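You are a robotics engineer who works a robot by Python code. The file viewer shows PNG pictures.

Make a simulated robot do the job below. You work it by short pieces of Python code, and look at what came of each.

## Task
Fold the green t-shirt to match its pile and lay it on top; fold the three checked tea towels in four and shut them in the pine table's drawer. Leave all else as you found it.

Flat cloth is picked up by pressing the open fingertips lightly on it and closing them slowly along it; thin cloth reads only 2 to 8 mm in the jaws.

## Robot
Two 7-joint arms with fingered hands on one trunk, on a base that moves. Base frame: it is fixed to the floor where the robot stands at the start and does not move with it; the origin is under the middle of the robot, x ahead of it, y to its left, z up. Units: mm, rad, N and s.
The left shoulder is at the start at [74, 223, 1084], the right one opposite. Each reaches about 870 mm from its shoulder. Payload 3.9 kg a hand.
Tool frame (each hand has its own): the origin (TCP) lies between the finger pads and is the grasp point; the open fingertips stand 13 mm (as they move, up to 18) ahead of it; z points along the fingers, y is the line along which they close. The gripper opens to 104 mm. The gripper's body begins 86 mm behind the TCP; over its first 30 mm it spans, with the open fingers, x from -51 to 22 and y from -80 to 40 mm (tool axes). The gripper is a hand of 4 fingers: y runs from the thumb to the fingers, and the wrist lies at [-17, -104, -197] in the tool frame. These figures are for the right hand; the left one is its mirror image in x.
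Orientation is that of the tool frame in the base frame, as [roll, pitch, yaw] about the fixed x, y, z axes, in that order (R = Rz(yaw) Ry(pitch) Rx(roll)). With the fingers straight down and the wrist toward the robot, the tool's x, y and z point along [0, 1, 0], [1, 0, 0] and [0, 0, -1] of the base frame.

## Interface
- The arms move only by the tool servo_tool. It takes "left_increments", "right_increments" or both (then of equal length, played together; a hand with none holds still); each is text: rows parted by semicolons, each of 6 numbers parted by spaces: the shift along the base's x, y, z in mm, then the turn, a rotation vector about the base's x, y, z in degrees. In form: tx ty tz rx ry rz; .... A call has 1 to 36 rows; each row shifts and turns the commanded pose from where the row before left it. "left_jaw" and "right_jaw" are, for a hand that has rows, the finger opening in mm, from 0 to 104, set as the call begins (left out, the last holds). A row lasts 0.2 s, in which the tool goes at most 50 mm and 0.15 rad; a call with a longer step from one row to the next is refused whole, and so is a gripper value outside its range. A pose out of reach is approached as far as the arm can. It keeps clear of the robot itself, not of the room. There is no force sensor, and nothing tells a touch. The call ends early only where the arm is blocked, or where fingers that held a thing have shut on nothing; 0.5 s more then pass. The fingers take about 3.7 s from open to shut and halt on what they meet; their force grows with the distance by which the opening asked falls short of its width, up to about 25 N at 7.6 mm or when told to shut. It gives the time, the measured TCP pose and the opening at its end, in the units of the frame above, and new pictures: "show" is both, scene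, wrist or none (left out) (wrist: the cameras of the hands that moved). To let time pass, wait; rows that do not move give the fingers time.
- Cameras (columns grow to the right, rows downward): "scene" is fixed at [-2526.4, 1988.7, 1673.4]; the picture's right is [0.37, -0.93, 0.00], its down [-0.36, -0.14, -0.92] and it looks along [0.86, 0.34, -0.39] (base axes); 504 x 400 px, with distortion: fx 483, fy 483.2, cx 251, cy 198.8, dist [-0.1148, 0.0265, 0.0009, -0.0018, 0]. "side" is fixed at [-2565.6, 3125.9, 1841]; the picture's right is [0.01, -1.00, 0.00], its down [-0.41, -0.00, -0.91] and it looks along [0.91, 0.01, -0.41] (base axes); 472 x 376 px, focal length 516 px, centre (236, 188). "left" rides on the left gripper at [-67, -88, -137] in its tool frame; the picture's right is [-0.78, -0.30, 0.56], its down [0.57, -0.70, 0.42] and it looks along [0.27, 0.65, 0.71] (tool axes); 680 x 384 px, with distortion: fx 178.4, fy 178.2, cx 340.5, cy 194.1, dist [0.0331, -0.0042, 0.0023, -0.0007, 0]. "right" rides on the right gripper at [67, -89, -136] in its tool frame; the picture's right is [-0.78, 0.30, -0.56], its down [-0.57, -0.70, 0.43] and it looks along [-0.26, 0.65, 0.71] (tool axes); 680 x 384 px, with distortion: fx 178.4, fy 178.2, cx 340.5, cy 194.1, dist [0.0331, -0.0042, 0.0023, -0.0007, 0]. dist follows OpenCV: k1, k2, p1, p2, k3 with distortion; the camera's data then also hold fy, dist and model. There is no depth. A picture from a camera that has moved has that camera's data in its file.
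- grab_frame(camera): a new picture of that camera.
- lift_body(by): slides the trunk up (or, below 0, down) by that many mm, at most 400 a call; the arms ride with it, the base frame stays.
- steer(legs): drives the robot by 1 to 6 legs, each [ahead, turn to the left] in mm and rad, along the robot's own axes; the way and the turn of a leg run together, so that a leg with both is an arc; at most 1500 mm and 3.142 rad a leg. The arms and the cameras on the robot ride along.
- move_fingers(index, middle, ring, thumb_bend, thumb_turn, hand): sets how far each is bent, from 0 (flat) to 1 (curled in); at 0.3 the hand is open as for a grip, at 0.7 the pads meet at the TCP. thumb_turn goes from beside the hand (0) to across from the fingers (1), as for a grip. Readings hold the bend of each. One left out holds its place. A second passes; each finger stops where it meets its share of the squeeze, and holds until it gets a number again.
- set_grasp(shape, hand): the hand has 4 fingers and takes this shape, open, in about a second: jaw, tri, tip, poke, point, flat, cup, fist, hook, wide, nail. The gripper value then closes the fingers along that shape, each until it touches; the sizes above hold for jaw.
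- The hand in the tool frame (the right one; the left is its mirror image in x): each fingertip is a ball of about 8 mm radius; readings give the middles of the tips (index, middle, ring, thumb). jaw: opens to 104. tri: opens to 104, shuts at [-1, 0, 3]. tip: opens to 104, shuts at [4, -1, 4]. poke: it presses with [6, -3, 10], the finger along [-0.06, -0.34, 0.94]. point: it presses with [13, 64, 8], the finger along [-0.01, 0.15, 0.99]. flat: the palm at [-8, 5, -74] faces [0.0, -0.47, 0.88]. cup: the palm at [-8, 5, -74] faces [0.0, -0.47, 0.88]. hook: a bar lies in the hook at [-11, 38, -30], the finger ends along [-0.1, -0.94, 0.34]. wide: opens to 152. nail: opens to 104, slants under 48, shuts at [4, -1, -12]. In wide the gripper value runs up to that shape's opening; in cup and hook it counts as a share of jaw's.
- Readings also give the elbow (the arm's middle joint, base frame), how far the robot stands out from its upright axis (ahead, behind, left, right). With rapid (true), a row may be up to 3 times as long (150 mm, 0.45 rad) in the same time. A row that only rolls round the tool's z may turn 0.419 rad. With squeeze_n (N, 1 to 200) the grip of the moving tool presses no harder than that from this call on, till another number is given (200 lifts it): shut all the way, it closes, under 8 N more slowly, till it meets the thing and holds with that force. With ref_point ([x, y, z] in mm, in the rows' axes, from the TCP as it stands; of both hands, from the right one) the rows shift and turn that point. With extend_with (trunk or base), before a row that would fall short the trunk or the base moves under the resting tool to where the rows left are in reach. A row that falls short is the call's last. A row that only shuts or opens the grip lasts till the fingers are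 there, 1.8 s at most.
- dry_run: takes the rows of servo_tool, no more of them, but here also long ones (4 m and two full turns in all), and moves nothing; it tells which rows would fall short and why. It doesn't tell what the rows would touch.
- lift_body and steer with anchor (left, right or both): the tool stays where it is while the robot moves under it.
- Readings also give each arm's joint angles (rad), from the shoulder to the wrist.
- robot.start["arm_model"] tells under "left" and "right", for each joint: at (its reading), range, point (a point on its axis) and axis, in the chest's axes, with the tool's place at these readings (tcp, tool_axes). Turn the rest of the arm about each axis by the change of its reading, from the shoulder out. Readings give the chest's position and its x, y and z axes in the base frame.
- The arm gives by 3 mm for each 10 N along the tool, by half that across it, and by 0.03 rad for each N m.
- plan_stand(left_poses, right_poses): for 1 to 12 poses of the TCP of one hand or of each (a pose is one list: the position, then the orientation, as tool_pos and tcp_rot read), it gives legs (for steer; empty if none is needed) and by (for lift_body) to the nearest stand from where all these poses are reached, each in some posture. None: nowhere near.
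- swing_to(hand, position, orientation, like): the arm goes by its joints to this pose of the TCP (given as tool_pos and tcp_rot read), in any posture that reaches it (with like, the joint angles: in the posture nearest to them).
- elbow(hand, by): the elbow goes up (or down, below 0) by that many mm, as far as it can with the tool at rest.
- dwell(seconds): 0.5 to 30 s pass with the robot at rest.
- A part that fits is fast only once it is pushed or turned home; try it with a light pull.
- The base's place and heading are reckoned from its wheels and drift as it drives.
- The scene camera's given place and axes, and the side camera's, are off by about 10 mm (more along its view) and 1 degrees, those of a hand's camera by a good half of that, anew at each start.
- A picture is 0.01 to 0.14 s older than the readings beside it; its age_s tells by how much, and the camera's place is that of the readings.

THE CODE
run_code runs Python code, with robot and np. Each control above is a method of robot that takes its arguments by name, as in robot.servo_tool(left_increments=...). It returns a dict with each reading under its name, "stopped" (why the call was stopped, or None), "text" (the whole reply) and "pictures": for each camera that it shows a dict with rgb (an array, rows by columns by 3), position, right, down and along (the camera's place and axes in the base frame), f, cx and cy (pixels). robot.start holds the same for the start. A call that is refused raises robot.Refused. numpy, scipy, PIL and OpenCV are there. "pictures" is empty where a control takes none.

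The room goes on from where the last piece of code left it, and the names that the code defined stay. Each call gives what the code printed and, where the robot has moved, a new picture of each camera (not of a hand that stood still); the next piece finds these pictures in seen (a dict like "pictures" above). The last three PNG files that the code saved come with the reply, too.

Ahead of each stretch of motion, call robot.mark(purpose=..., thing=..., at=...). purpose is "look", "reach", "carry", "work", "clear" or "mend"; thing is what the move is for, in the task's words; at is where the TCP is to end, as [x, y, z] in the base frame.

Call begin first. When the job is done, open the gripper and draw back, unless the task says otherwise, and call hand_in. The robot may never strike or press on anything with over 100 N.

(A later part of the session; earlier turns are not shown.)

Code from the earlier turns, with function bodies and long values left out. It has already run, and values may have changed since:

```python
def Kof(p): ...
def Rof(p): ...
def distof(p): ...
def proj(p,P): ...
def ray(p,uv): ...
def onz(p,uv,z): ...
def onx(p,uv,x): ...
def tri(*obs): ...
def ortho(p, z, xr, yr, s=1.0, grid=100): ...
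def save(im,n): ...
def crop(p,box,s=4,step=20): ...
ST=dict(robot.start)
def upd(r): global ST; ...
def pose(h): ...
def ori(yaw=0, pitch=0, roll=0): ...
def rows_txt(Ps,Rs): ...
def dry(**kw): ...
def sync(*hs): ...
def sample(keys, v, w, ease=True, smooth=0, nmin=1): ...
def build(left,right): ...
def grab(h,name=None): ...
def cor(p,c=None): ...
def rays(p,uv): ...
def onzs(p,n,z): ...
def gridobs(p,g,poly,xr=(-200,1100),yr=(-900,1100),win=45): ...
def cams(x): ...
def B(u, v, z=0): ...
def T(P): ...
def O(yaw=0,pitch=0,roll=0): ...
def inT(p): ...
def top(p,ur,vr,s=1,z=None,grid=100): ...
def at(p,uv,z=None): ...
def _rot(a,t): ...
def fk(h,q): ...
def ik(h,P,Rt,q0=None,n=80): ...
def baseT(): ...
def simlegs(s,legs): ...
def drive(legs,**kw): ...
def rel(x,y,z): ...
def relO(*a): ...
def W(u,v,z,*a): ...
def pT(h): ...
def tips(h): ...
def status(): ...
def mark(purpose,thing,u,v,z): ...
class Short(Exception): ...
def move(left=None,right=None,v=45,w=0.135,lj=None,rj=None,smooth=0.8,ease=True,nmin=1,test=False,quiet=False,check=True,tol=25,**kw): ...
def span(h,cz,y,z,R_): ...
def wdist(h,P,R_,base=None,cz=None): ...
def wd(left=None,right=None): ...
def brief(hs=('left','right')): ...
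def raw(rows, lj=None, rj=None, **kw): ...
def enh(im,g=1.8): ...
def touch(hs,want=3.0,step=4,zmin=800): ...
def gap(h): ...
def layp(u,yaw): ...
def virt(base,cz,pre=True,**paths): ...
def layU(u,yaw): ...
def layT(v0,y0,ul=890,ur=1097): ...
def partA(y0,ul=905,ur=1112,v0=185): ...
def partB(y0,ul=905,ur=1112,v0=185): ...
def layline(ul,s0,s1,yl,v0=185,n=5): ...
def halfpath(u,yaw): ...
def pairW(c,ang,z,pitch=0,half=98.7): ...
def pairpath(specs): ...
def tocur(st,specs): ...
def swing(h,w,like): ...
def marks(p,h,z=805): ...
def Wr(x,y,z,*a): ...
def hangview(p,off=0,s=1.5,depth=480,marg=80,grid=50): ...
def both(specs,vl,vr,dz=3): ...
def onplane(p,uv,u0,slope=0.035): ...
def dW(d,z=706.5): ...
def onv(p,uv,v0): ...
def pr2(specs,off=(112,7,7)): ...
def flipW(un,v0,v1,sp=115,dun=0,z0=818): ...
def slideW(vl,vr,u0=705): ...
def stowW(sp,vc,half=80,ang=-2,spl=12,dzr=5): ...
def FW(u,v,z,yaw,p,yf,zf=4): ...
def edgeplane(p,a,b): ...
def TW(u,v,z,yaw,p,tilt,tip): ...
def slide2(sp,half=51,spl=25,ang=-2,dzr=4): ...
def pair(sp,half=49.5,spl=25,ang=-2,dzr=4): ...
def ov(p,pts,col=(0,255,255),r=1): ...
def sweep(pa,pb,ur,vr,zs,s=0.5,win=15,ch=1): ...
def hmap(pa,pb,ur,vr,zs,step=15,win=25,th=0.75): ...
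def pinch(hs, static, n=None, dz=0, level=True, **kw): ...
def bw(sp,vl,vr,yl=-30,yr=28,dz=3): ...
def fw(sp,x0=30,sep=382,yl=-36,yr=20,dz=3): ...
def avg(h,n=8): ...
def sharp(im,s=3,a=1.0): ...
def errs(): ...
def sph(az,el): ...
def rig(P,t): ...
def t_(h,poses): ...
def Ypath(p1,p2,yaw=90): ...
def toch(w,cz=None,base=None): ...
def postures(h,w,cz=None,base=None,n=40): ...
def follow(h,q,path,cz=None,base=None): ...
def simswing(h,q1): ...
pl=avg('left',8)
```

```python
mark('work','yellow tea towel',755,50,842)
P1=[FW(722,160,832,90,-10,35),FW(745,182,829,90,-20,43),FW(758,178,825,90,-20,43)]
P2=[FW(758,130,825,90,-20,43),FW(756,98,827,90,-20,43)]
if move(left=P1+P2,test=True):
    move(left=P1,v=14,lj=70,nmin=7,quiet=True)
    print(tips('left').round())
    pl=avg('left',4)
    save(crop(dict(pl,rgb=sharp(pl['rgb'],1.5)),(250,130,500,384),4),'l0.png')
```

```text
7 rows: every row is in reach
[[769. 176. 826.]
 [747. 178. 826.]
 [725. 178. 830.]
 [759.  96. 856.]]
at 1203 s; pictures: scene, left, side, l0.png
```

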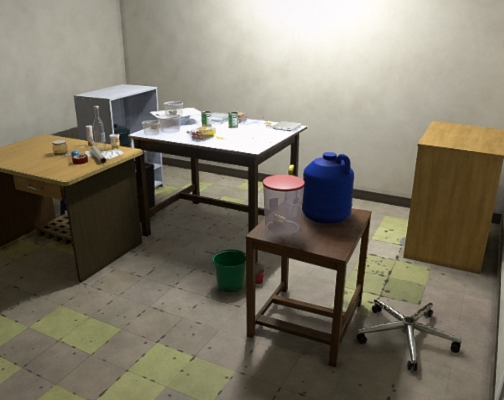

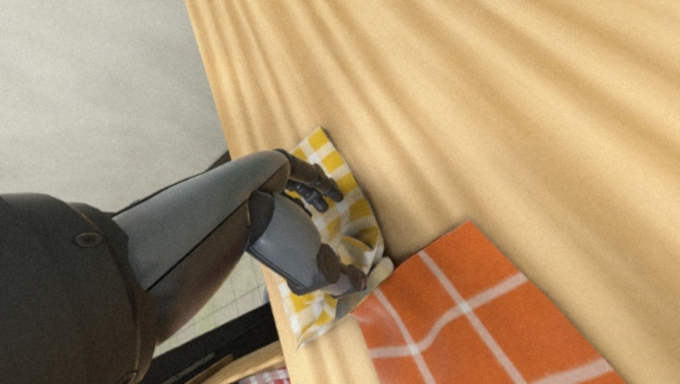

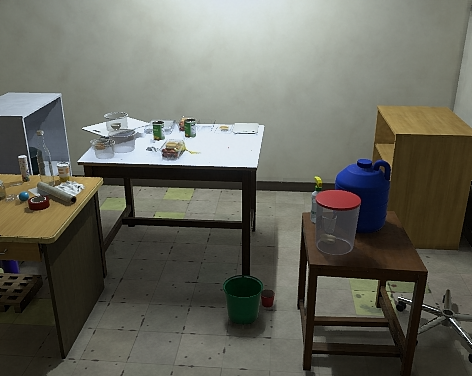

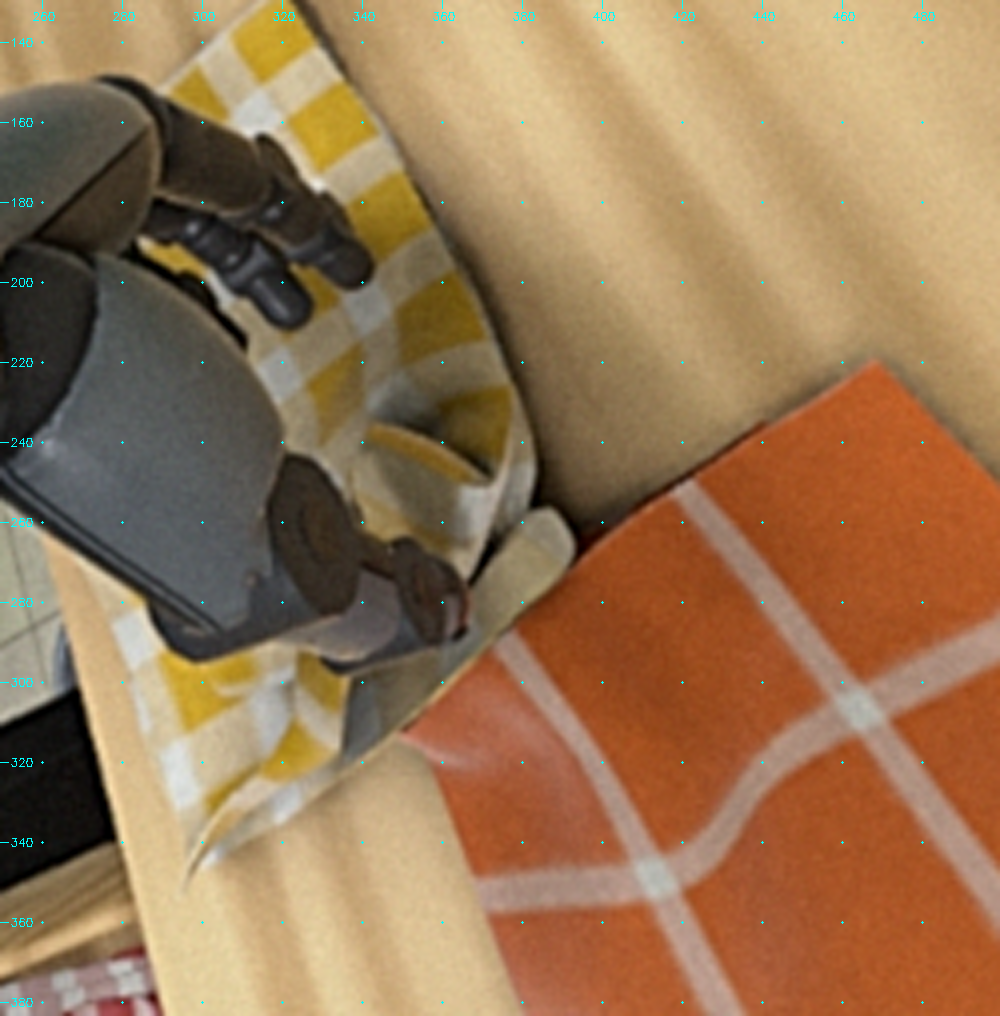

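```python
move(left=[FW(758,135,827,90,-20,43),FW(757,100,832,90,-20,43),FW(757,82,842,90,-20,43),FW(750,85,885,90,-15,43)],v=14,quiet=True)
status()
pl=avg('left',6)
save(crop(dict(pl,rgb=sharp(pl['rgb'],1.5)),(250,80,500,334),4),'l.png')
save(top(pl,(580,900),(0,400),2.8,z=816,grid=20),'t.png')
```

```text
L T [750.4  44.8 900.9] err [0.4 0.3 0.9] rerr 0.1 w 71.3 elb [ 560.  277. 1240.] q [1.81, 0.59, -1.77, 1.57, 1.81, -1.53, 2.89]
   tips [[-11.2, 41.6, 4.3], [10.8, 43.3, 3.2], [32.9, 42.1, -0.6], [-0.8, -44.5, 3.1]]
R T [ 815.9 -355.   899.2] err [ 0.3  0.1 -0.7] rerr 0.0 w 28.4 elb [ 452. -326. 1017.] q [0.84, 0.69, -0.59, 1.32, 0.35, -1.88, 1.7]
   tips [[9.2, 21.2, 3.9], [-10.8, 21.9, 3.5], [-31.4, 22.3, -0.6], [-0.4, -23.1, 2.6]]
t 1205.9 baseT [173.7  56.1] -4.4 chest z 1139.4
at 1206 s; pictures: scene, left, side, l.png, t.png
```

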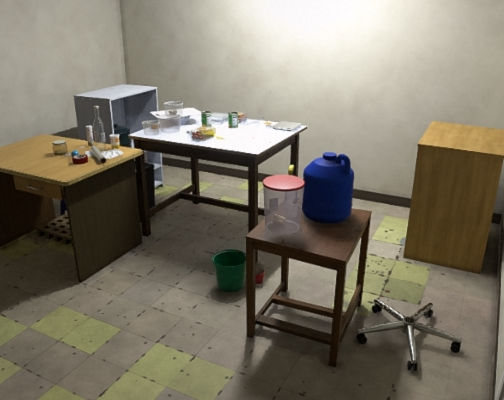

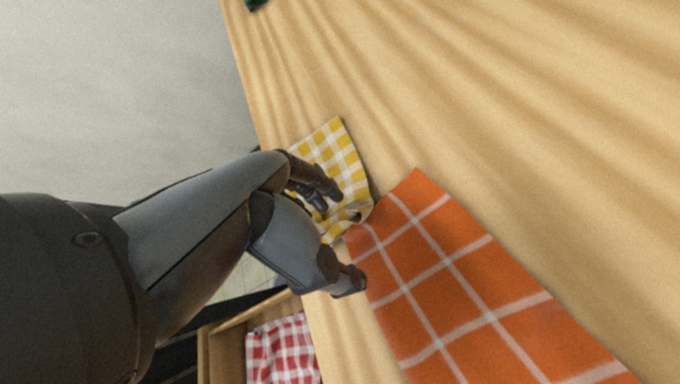

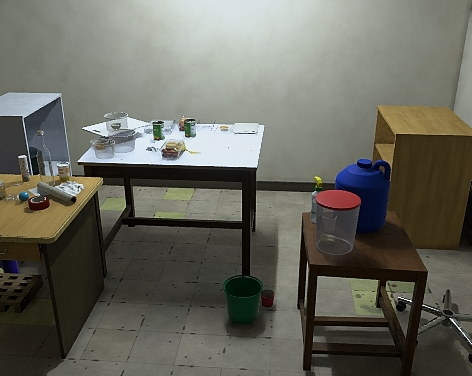

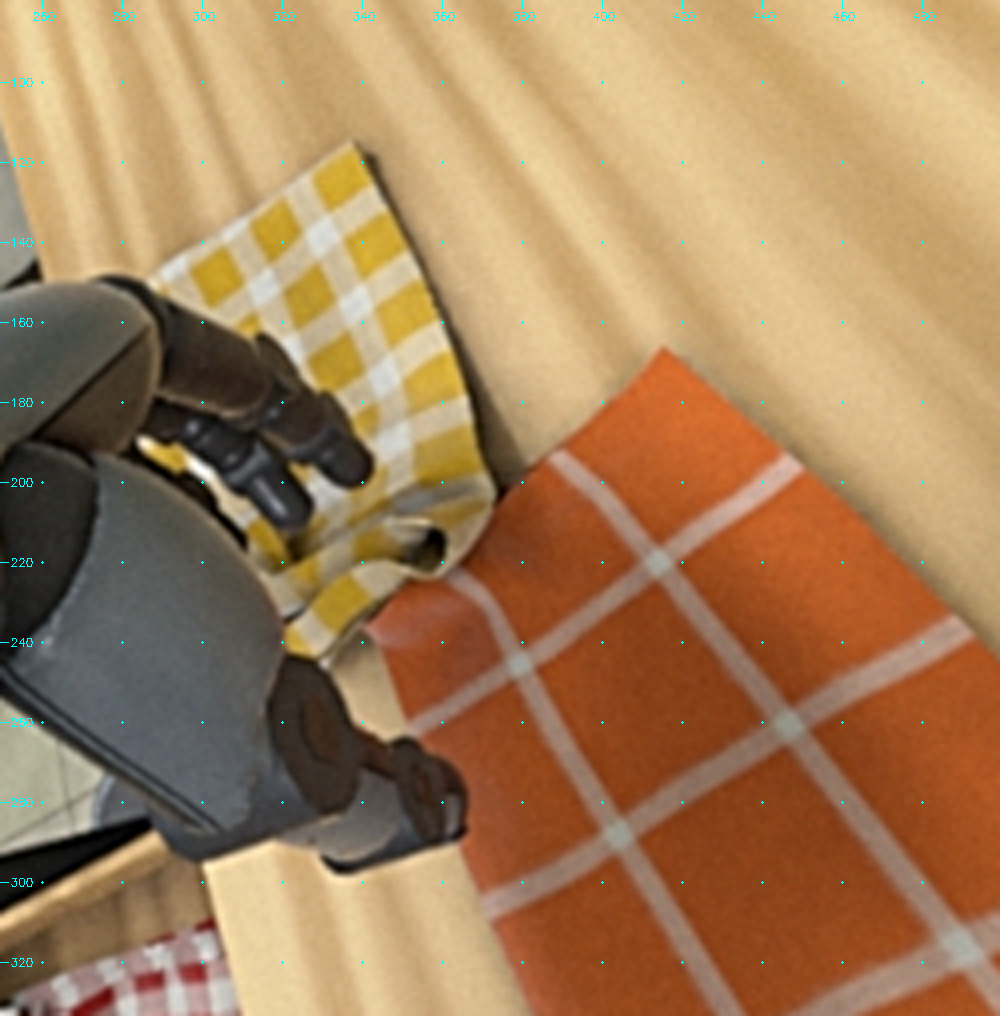

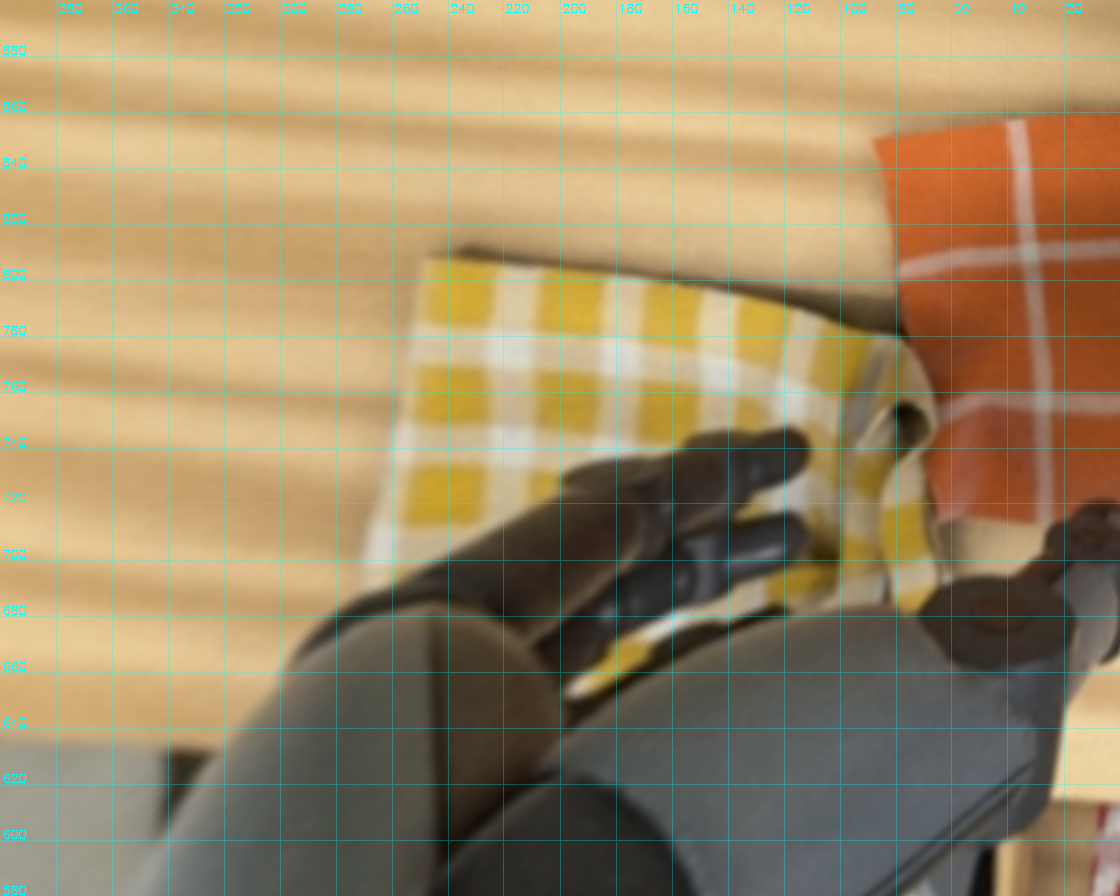

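```python
mark('clear','yellow tea towel',730,300,935)
move(left=[W(745,130,930,75,-10),W(730,290,935,30,-5)],lj=50)
pl=avg('left',6)
save(top(pl,(580,900),(-60,340),2.8,z=816,grid=20),'t.png')
def Opath(p1,p2,y1,y2):
    return [W(826,-357,818,-82,0),W(824,-337,816,-82,0),W(820,-312,878,-83,p1/2),W(812,-255,935,y1,p1),W(800,-145,975,y1,p1),W(792,-70,945,y1,p1),W(787,-10,895,(y1+y2)/2,(p1+p2)/2),W(785,45,832,y2,p2),W(785,110,845,y2,-20)]
for a in ((0,0,-86,-90),(-12,-12,-86,-90),(-20,-20,-86,-85)):
    print(a,end=' '); move(right=Opath(*a),test=True)
    print(follow('right',ST['right_joint angles'],Opath(*a))[0].round())
for q,el in postures('right',W(826,-357,880,-82,0)):
    es,qs=follow('right',q,Opath(-12,-12,-86,-90))
    print(q.round(2),el.round(),es.round(),qs[-2].round(2))
```

```text
L T [729.9 290.6 936.2] err [-0.1  0.6  1.2] rerr 0.3 w 49.6 elb [ 418.  498. 1267.] q [1.89, 1.52, -2.09, 2.28, 1.07, -1.17, 1.84]
   tips [[-10.7, 32.1, 3.9], [10.8, 32.4, 3.8], [31.9, 32.5, -0.6], [0.2, -34.7, 2.6]]
R T [ 815.9 -355.   899.2] err [ 0.3  0.1 -0.7] rerr 0.0 w 28.4 elb [ 452. -326. 1017.] q [0.84, 0.69, -0.59, 1.32, 0.35, -1.88, 1.7]
   tips [[9.2, 21.2, 3.9], [-10.8, 21.9, 3.5], [-31.4, 22.3, -0.6], [-0.4, -23.1, 2.6]]
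t 1208.5 baseT [173.7  56.1] -4.4 chest z 1139.9
(0, 0, -86, -90) 18 rows: every row is in reach
[0. 0. 0. 0. 0. 0. 0. 0. 0.]
(-12, -12, -86, -90) 17 rows: every row is in reach
[0. 0. 0. 0. 0. 0. 0. 0. 0.]
(-20, -20, -86, -85) 17 rows: every row is in reach
[0. 0. 0. 0. 0. 0. 0. 0. 0.]
[ 1.9  0.8 -2.5  1.  -1.3  1.1 -1.4] [ 350. -314.  110.] [0. 0. 0. 0. 0. 0. 0. 0. 0.] [ 1.8  0.1 -2.3  0.7 -1.   1.4 -0.9]
[ 1.4  1.  -1.6  1.4  1.1 -1.5  2.1] [ 324. -390.   24.] [0. 0. 0. 0. 0. 0. 0. 0. 0.] [ 1.5  0.2 -1.5  1.1  1.4 -1.7  2.7]
[ 0.9 -0.1  0.8  1.4  2.   1.5 -2.4] [ 318. -165. -159.] [ 0.  0.  0.  0. 15. 35. 30.  4.  0.] [ 1.  -0.4  0.1  1.   2.5  2.  -1.4]
[ 1.7  0.9 -2.1  1.4  1.4 -1.3  2.2] [ 336. -358.   86.] [0. 0. 0. 0. 0. 0. 0. 0. 0.] [ 1.7  0.2 -1.9  1.1  1.8 -1.5  2.7]
[ 0.9 -0.   0.4  1.  -0.8 -1.6  1.2] [ 321. -189. -161.] [ 0.  0.  0.  0.  8. 29. 25.  0.  0.] [ 1.  -0.4 -0.2  0.8 -0.3 -2.   2.1]
[ 0.8  0.3  0.2  1.3  2.6  1.8 -2.1] [ 309. -279. -170.] [ 0.  0.  0.  0. 15. 35. 30.  4.  0.] [ 1.  -0.4  0.1  1.   2.5  2.  -1.4]
[ 1.8 -0.1  2.5  1.1 -2.6 -0.8  1.3] [356. -99.  36.] [  0.   0.   0.   0. 102.  44. 122.  82.  40.] [ 1.6 -0.4  2.5  0.1 -2.6 -1.7  2.2]
[ 1.1 -0.2  0.9  1.  -1.3 -1.4  1.1] [ 330. -138. -128.] [ 0.  0.  0.  0.  8. 29. 25.  0.  0.] [ 1.  -0.4 -0.2  0.8 -0.3 -2.   2.1]
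[ 1.4  1.  -1.5  1.  -2.   1.5 -1.4] [ 331. -380.   28.] [0. 0. 0. 0. 0. 0. 0. 0. 0.] [ 1.5  0.2 -1.4  0.7 -1.9  1.7 -0.8]
at 1208 s; pictures: scene, left, side, t.png
```

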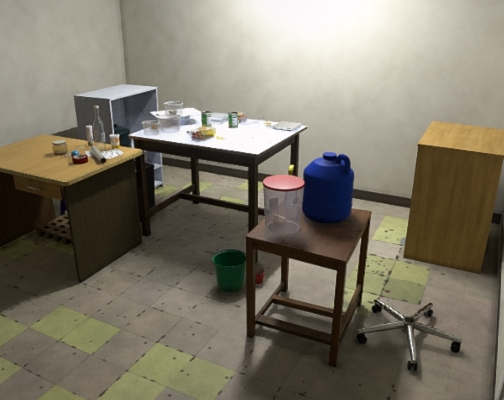

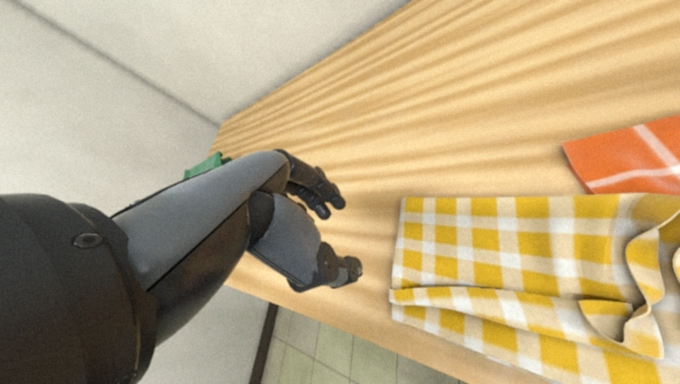

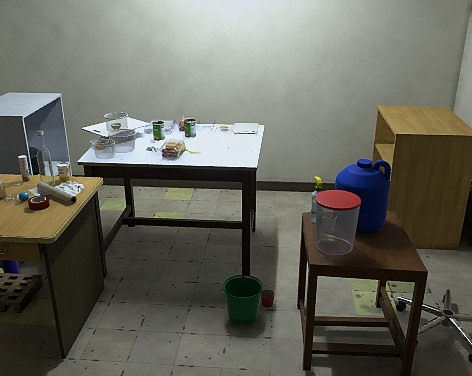

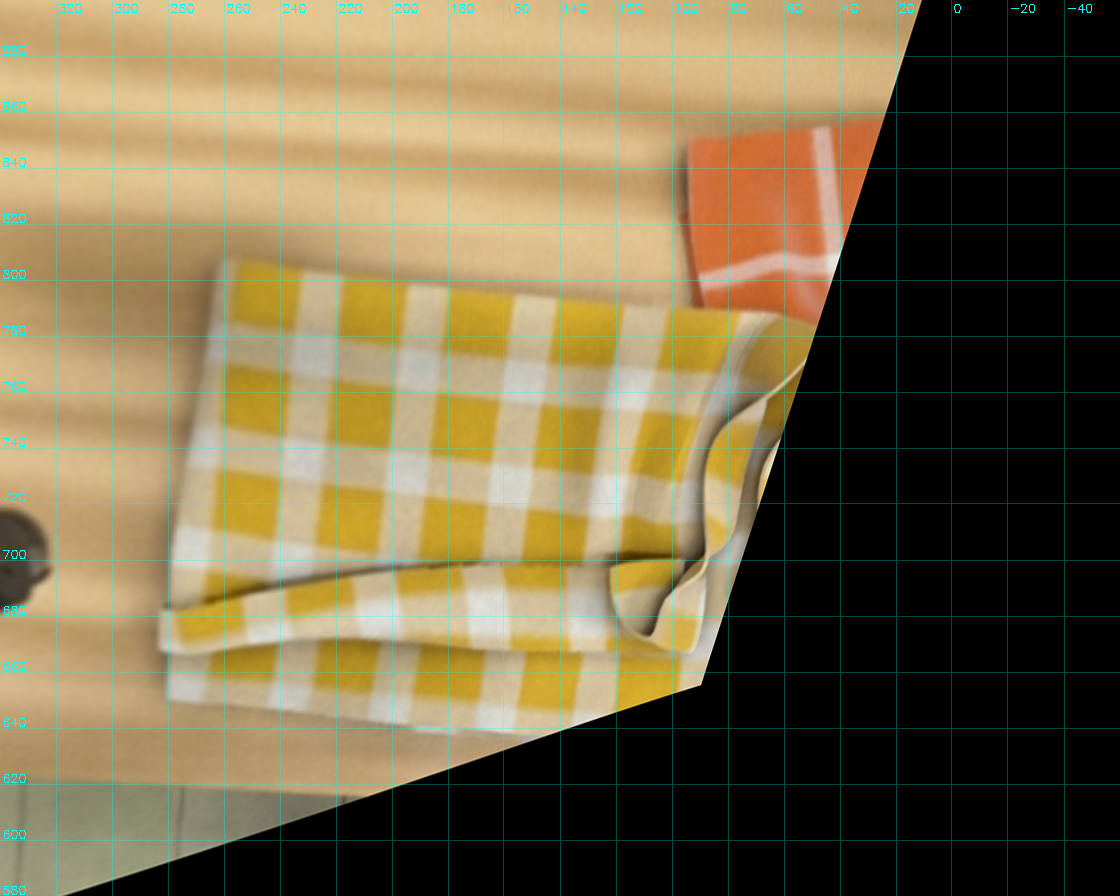

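```python
mark('reach','orange tea towel',821,-360,818)
move(right=[W(821,-360,846,-83,0)],v=30,rj=36)
pr=avg('right',4)
save(top(marks(pr,'right',811),(700,940),(-460,-220),4,z=811,grid=20),'t2.png'); print(tips('right').round())
```

```text
L T [729.9 290.4 936.4] err [-0.1  0.4  1.4] rerr 0.2 w 49.6 elb [ 419.  498. 1267.] q [1.89, 1.52, -2.09, 2.28, 1.07, -1.17, 1.85]
   tips [[-10.7, 32.1, 3.9], [10.8, 32.4, 3.8], [31.9, 32.5, -0.6], [0.2, -34.7, 2.6]]
R T [ 821.1 -360.6  845.7] err [ 0.1 -0.6 -0.3] rerr 0.2 w 34.8 elb [ 449. -316. 1002.] q [0.8, 0.65, -0.63, 1.21, 0.31, -1.77, 1.74]
   tips [[8.6, 24.8, 3.7], [-10.8, 25.9, 3.8], [-31.9, 26.3, -0.2], [0.2, -27.5, 3.2]]
t 1209.4 baseT [173.7  56.1] -4.4 chest z 1140.0
[[ 833. -384.  842.]
 [ 814. -388.  842.]
 [ 793. -391.  846.]
 [ 818. -333.  842.]]
at 1209 s; pictures: scene, right, side, t2.png
```

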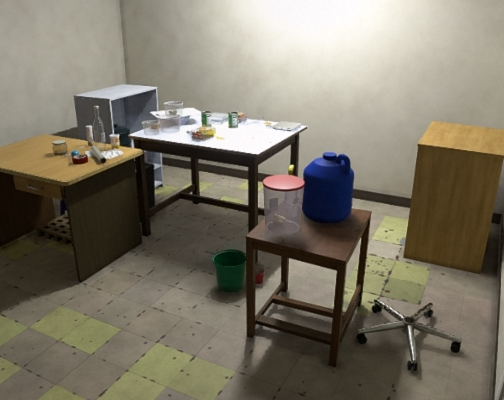

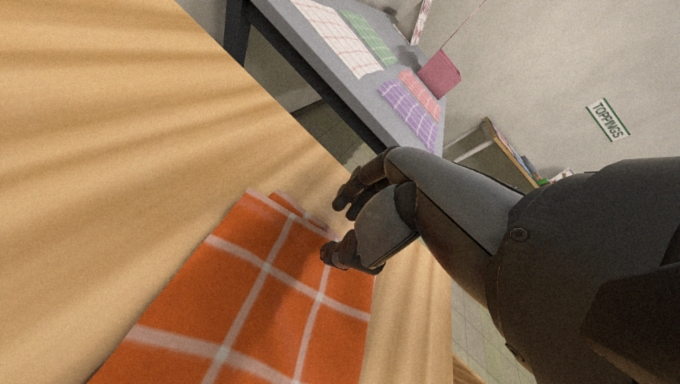

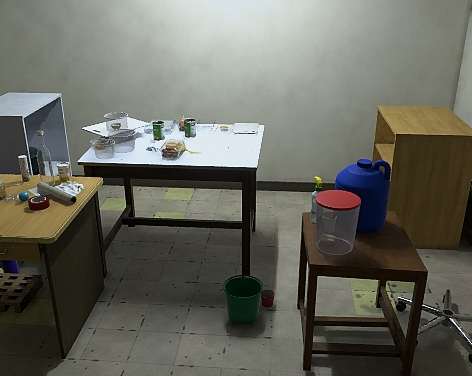

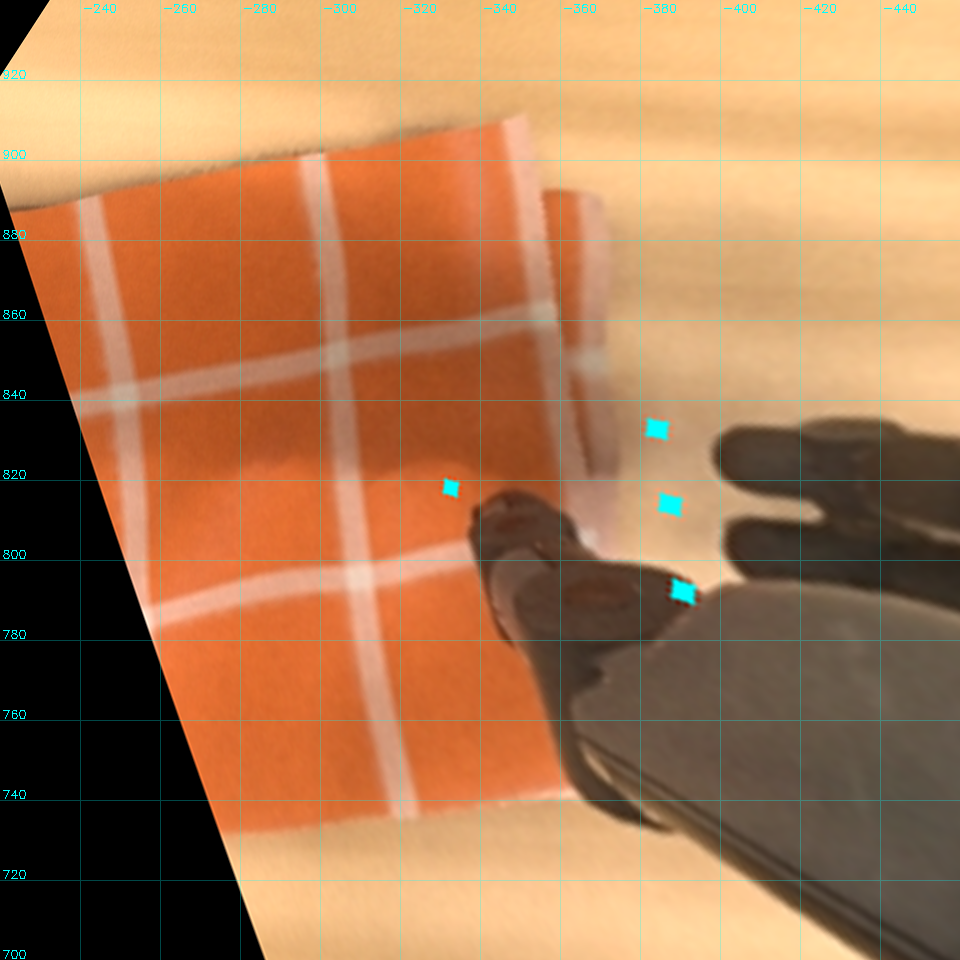

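```python
move(right=[W(822,-355,824,-85,0)],v=20,quiet=True)
touch(['right'],want=4.6)
print(tips('right').round(1))
pinch(['right'],'thumb')
pr=avg('right',4)
save(crop(dict(pr,rgb=enh(pr['rgb'],0.7)),(200,150,400,350),5),'r.png')
```

```text
R cmd z 816.0 err [0.3 0.3 3.8] rot [-0.1 -0.2  0.1] w 35.4 tips [[8.6, 24.8, 3.7], [-10.8, 25.9, 3.8], [-31.9, 26.3, -0.2], [0.2, -27.5, 3.2]] [0.57, 0.56, 0.56, 0.57, 1.0]
[[ 833.1 -378.6  816.2]
 [ 813.8 -381.4  816. ]
 [ 792.8 -383.7  819.9]
 [ 820.  -327.3  816.6]]
R cmd z 816.0 err [-0.5 -1.6  5.9] rot [-0.3 -0.2 -0.1] w 0.0 tips [[7.0, 4.9, 5.1], [-10.6, 4.5, 5.7], [-29.7, 0.3, 0.6], [-0.5, -11.2, 3.9]] [0.67, 0.7, 0.72, 0.7, 1.0]
gap {'right': (16.1, 15.7)}
at 1214 s; pictures: scene, right, side, r.png
```

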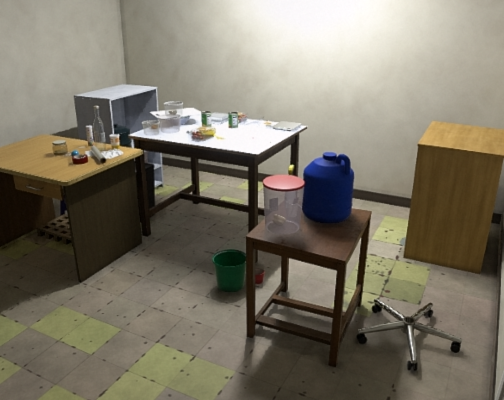

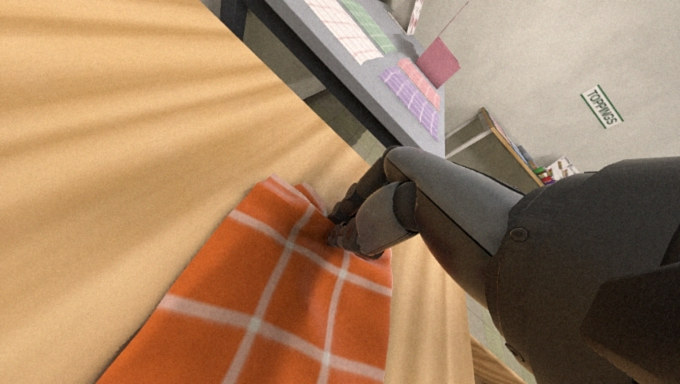

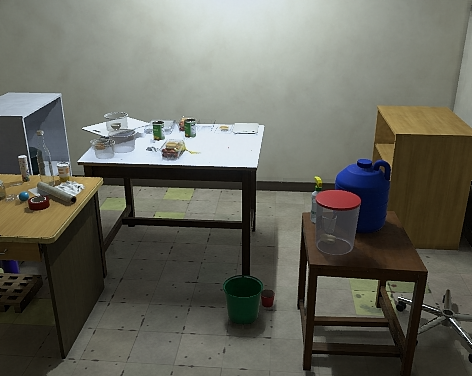

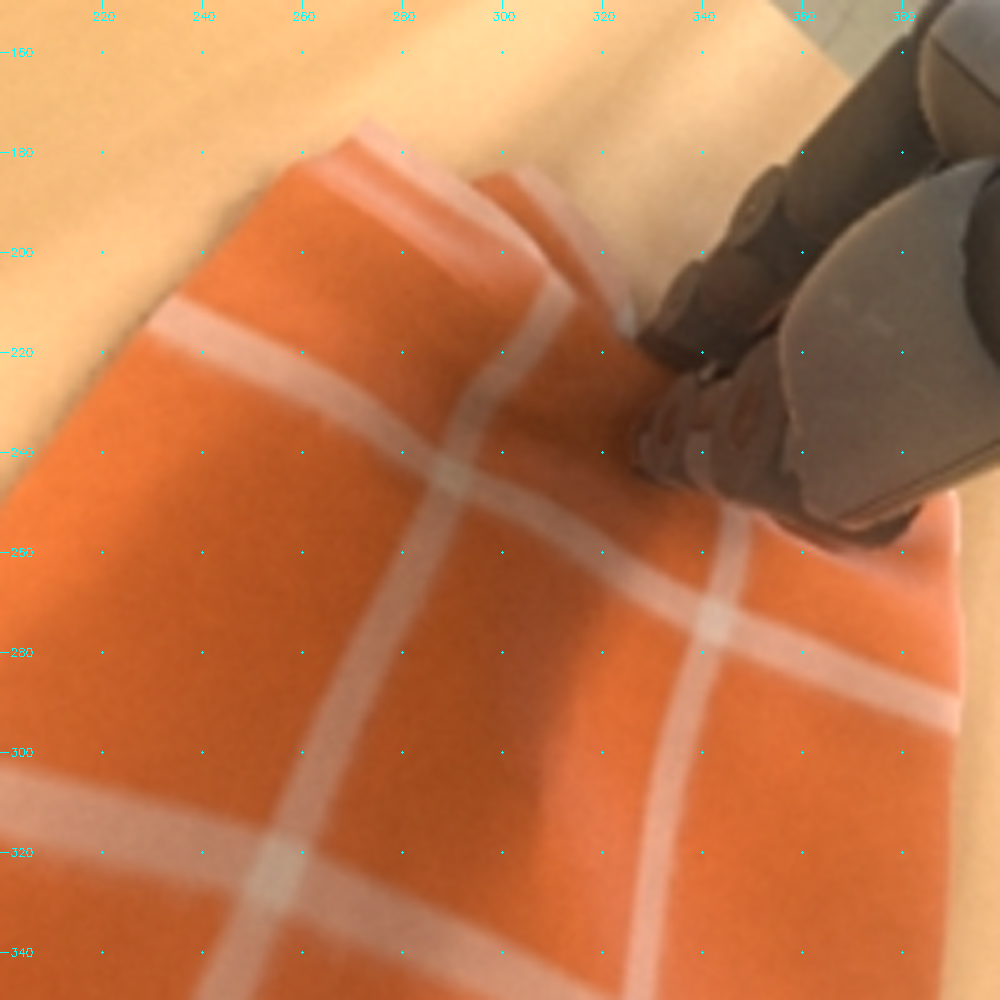

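```python
mark('work','orange tea towel',805,-215,962)
move(right=[W(821,-332,840,-85,0),W(818,-312,880,-85,0),W(812,-272,927,-85,0),W(805,-215,962,-85,0)],v=28)
print(gap('right'))
pr=avg('right',6)
save(crop(dict(pr,rgb=enh(pr['rgb'],0.7)),(160,150,420,384),4),'r.png')
```

```text
L T [730.6 290.1 935.7] err [0.6 0.1 0.7] rerr 0.3 w 49.6 elb [ 420.  498. 1266.] q [1.89, 1.52, -2.09, 2.28, 1.07, -1.17, 1.85]
   tips [[-10.7, 32.1, 3.9], [10.8, 32.4, 3.8], [31.9, 32.5, -0.6], [0.2, -34.7, 2.6]]
R T [ 804.9 -215.1  961.7] err [-0.1 -0.1 -0.3] rerr 0.4 w 0.0 elb [ 495. -319. 1132.] q [1.3, 0.82, -1.17, 1.52, 1.0, -2.01, 2.24]
   tips [[6.7, 7.1, 5.2], [-11.3, 5.8, 6.2], [-28.7, 1.0, 1.1], [-0.9, -8.9, 3.1]]
t 1216.0 baseT [173.7  56.1] -4.4 chest z 1139.6
(16.0, 14.7)
at 1216 s; pictures: scene, right, side, r.png
```

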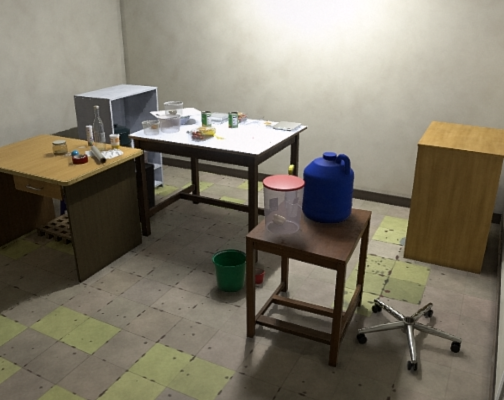

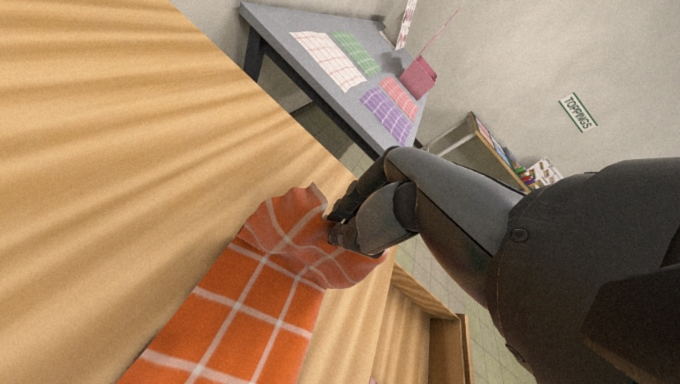

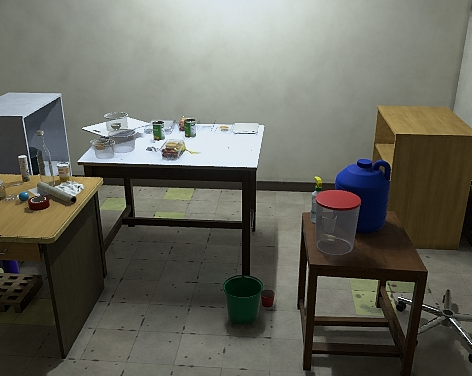

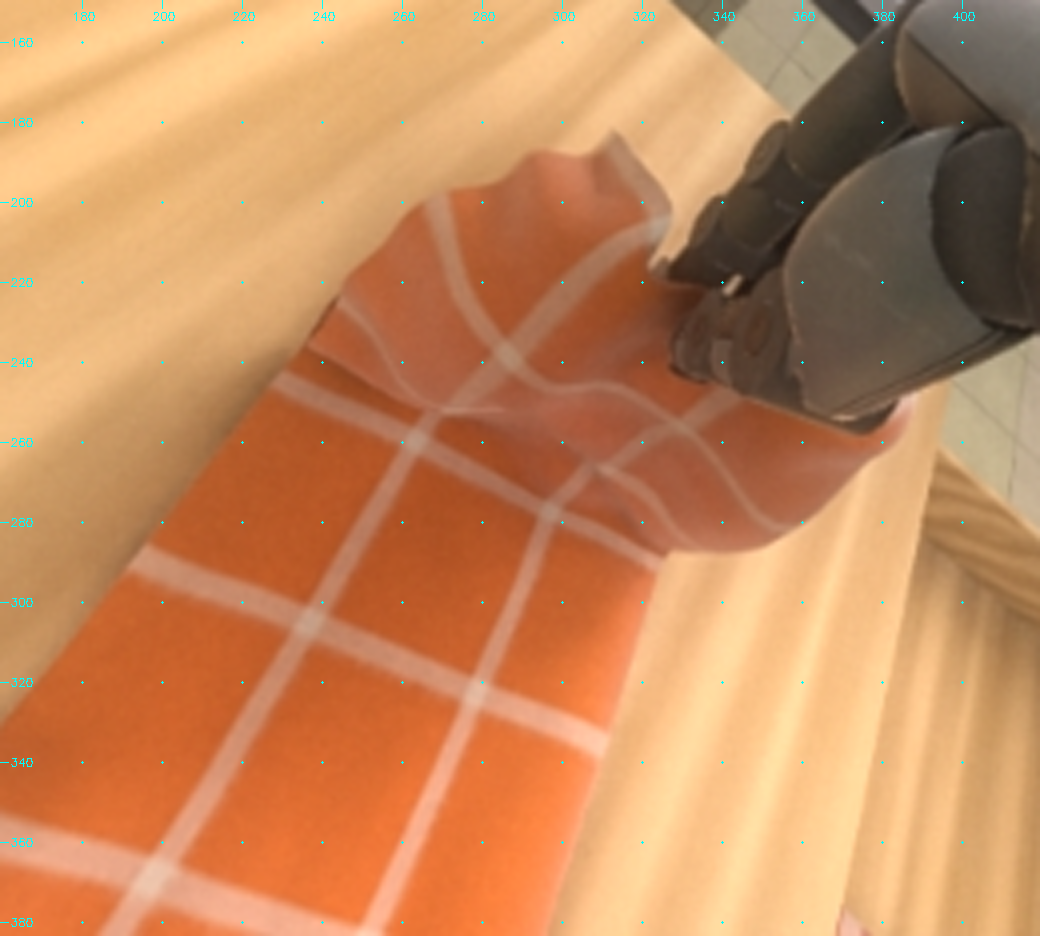

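```python
mark('work','orange tea towel',786,22,860)
move(right=[W(798,-145,978,-85,0),W(792,-72,950,-85,0),W(788,-14,902,-86,0),W(786,20,862,-86,0)],v=28)
print(gap('right'))
pr=avg('right',6); pl=avg('left',6)
save(crop(dict(pr,rgb=enh(pr['rgb'],0.7)),(130,110,430,384),4),'r.png')
save(top(pr,(600,920),(-220,180),2.8,z=816,grid=20),'t2.png')
```

```text
L T [730.4 290.2 935.9] err [0.4 0.2 0.9] rerr 0.3 w 49.6 elb [ 419.  497. 1270.] q [1.91, 1.52, -2.12, 2.28, 1.07, -1.16, 1.85]
   tips [[-10.7, 32.1, 3.9], [10.8, 32.4, 3.8], [31.9, 32.5, -0.6], [0.2, -34.7, 2.6]]
R T [786.4  20.2 861.6] err [ 0.4  0.2 -0.4] rerr 0.2 w 0.0 elb [ 537. -132. 1151.] q [1.6, 0.21, -1.66, 1.12, 1.43, -1.79, 2.63]
   tips [[6.7, 7.1, 5.2], [-11.3, 5.8, 6.2], [-28.7, 1.0, 1.1], [-0.9, -8.9, 3.1]]
t 1218.9 baseT [173.7  56.1] -4.4 chest z 1140.3
(16.0, 14.7)
at 1219 s; pictures: scene, right, side, r.png, t2.png
```

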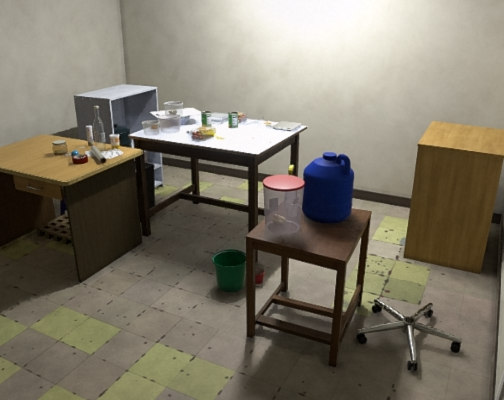

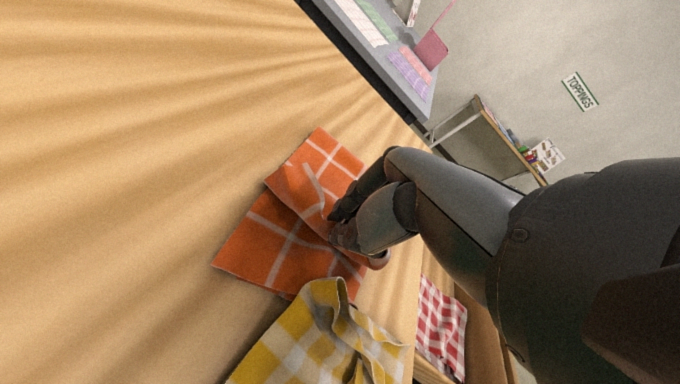

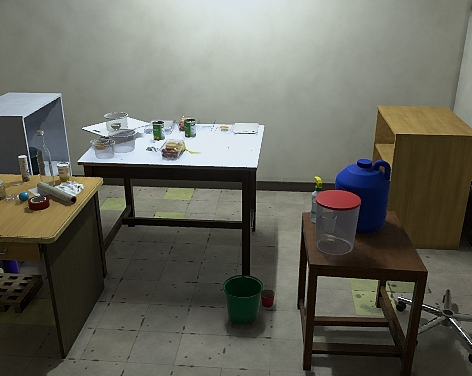

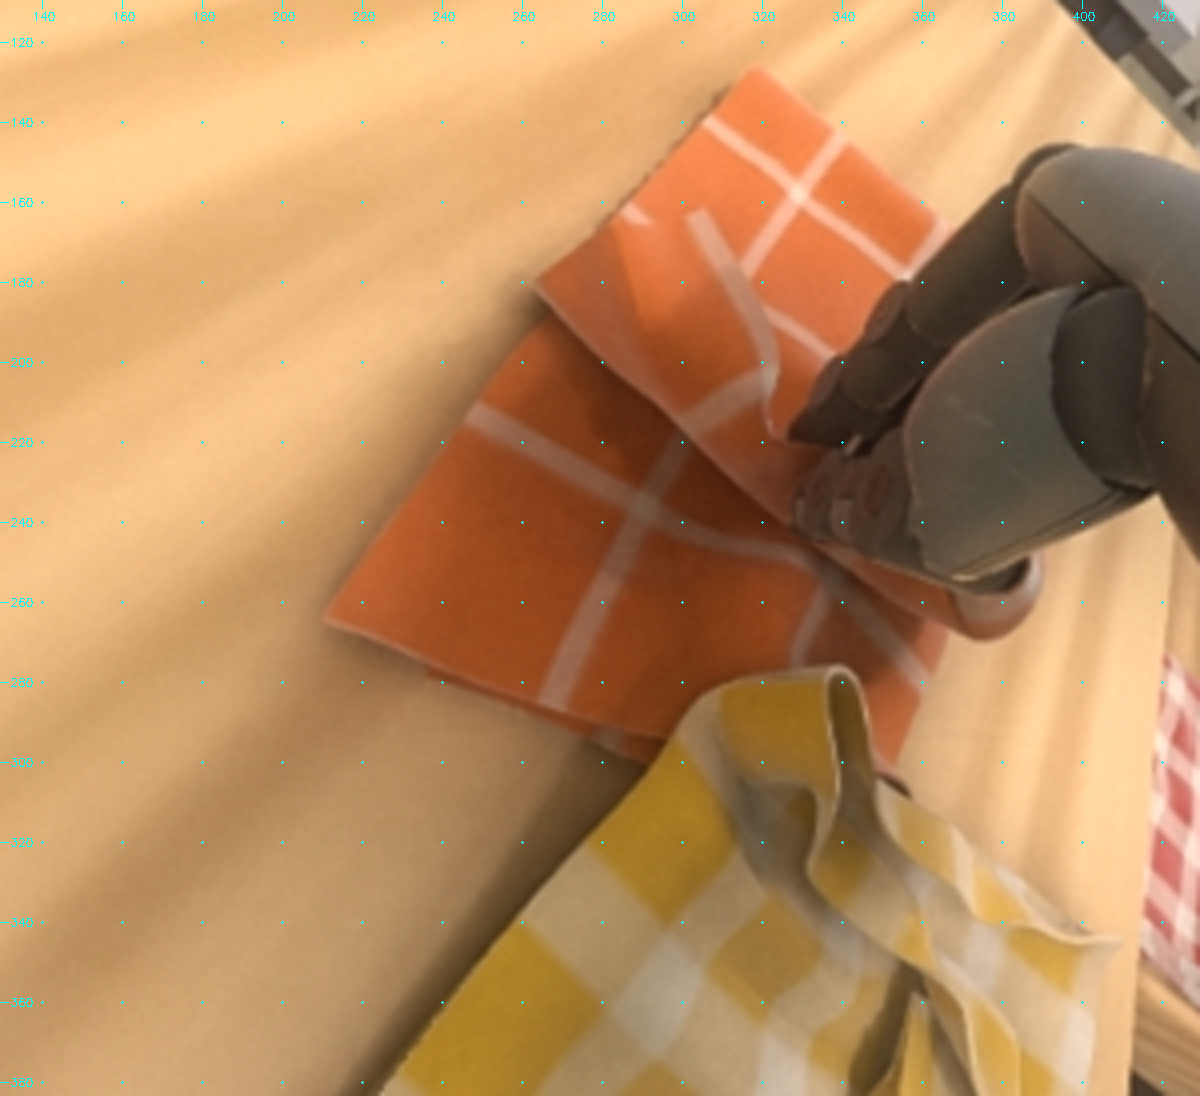

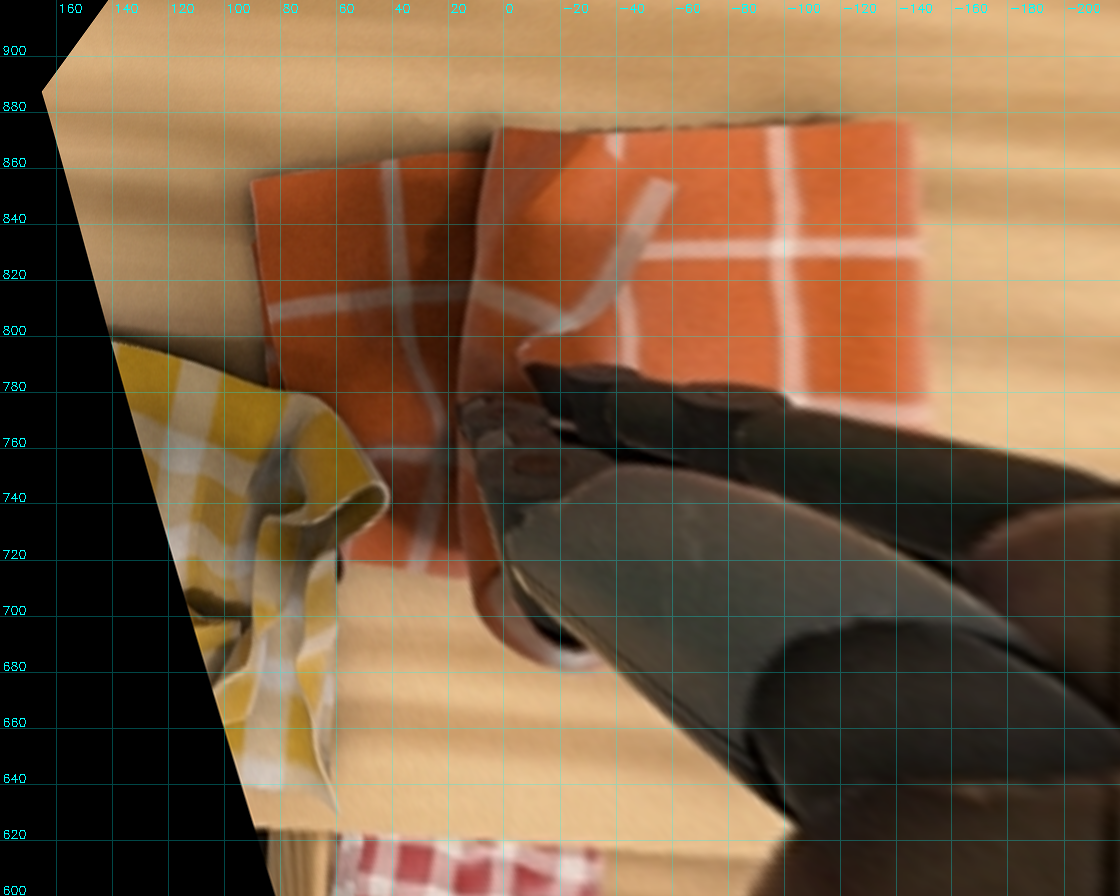

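```python
mark('work','orange tea towel',788,46,836)
move(right=[W(787,36,848,-86,3),W(788,47,836,-86,5)],v=14,quiet=True)
raw({'right':[(0,-2.8,0.3)]*7},rj=40)
status()
pr=avg('right',6)
save(crop(dict(pr,rgb=enh(pr['rgb'],0.7)),(170,100,430,360),4),'r.png')
save(top(pr,(600,920),(-220,180),2.8,z=820,grid=20),'t2.png')
```

```text
L T [730.4 290.1 935.9] err [0.4 0.1 0.9] rerr 0.3 w 49.6 elb [ 419.  497. 1270.] q [1.91, 1.52, -2.12, 2.28, 1.07, -1.16, 1.85]
   tips [[-10.7, 32.1, 3.9], [10.8, 32.4, 3.8], [31.9, 32.5, -0.6], [0.2, -34.7, 2.6]]
R T [788.7  27.6 837.7] err [ 0.7  0.2 -0.4] rerr 0.1 w 40.0 elb [ 528.  -97. 1126.] q [1.57, 0.06, -1.71, 0.93, 1.39, -1.81, 2.59]
   tips [[8.8, 27.9, 3.7], [-11.3, 27.9, 4.1], [-31.7, 27.3, 1.0], [-0.3, -29.0, 3.4]]
t 1222.1 baseT [173.7  56.1] -4.4 chest z 1140.3
at 1222 s; pictures: scene, right, side, r.png, t2.png
```

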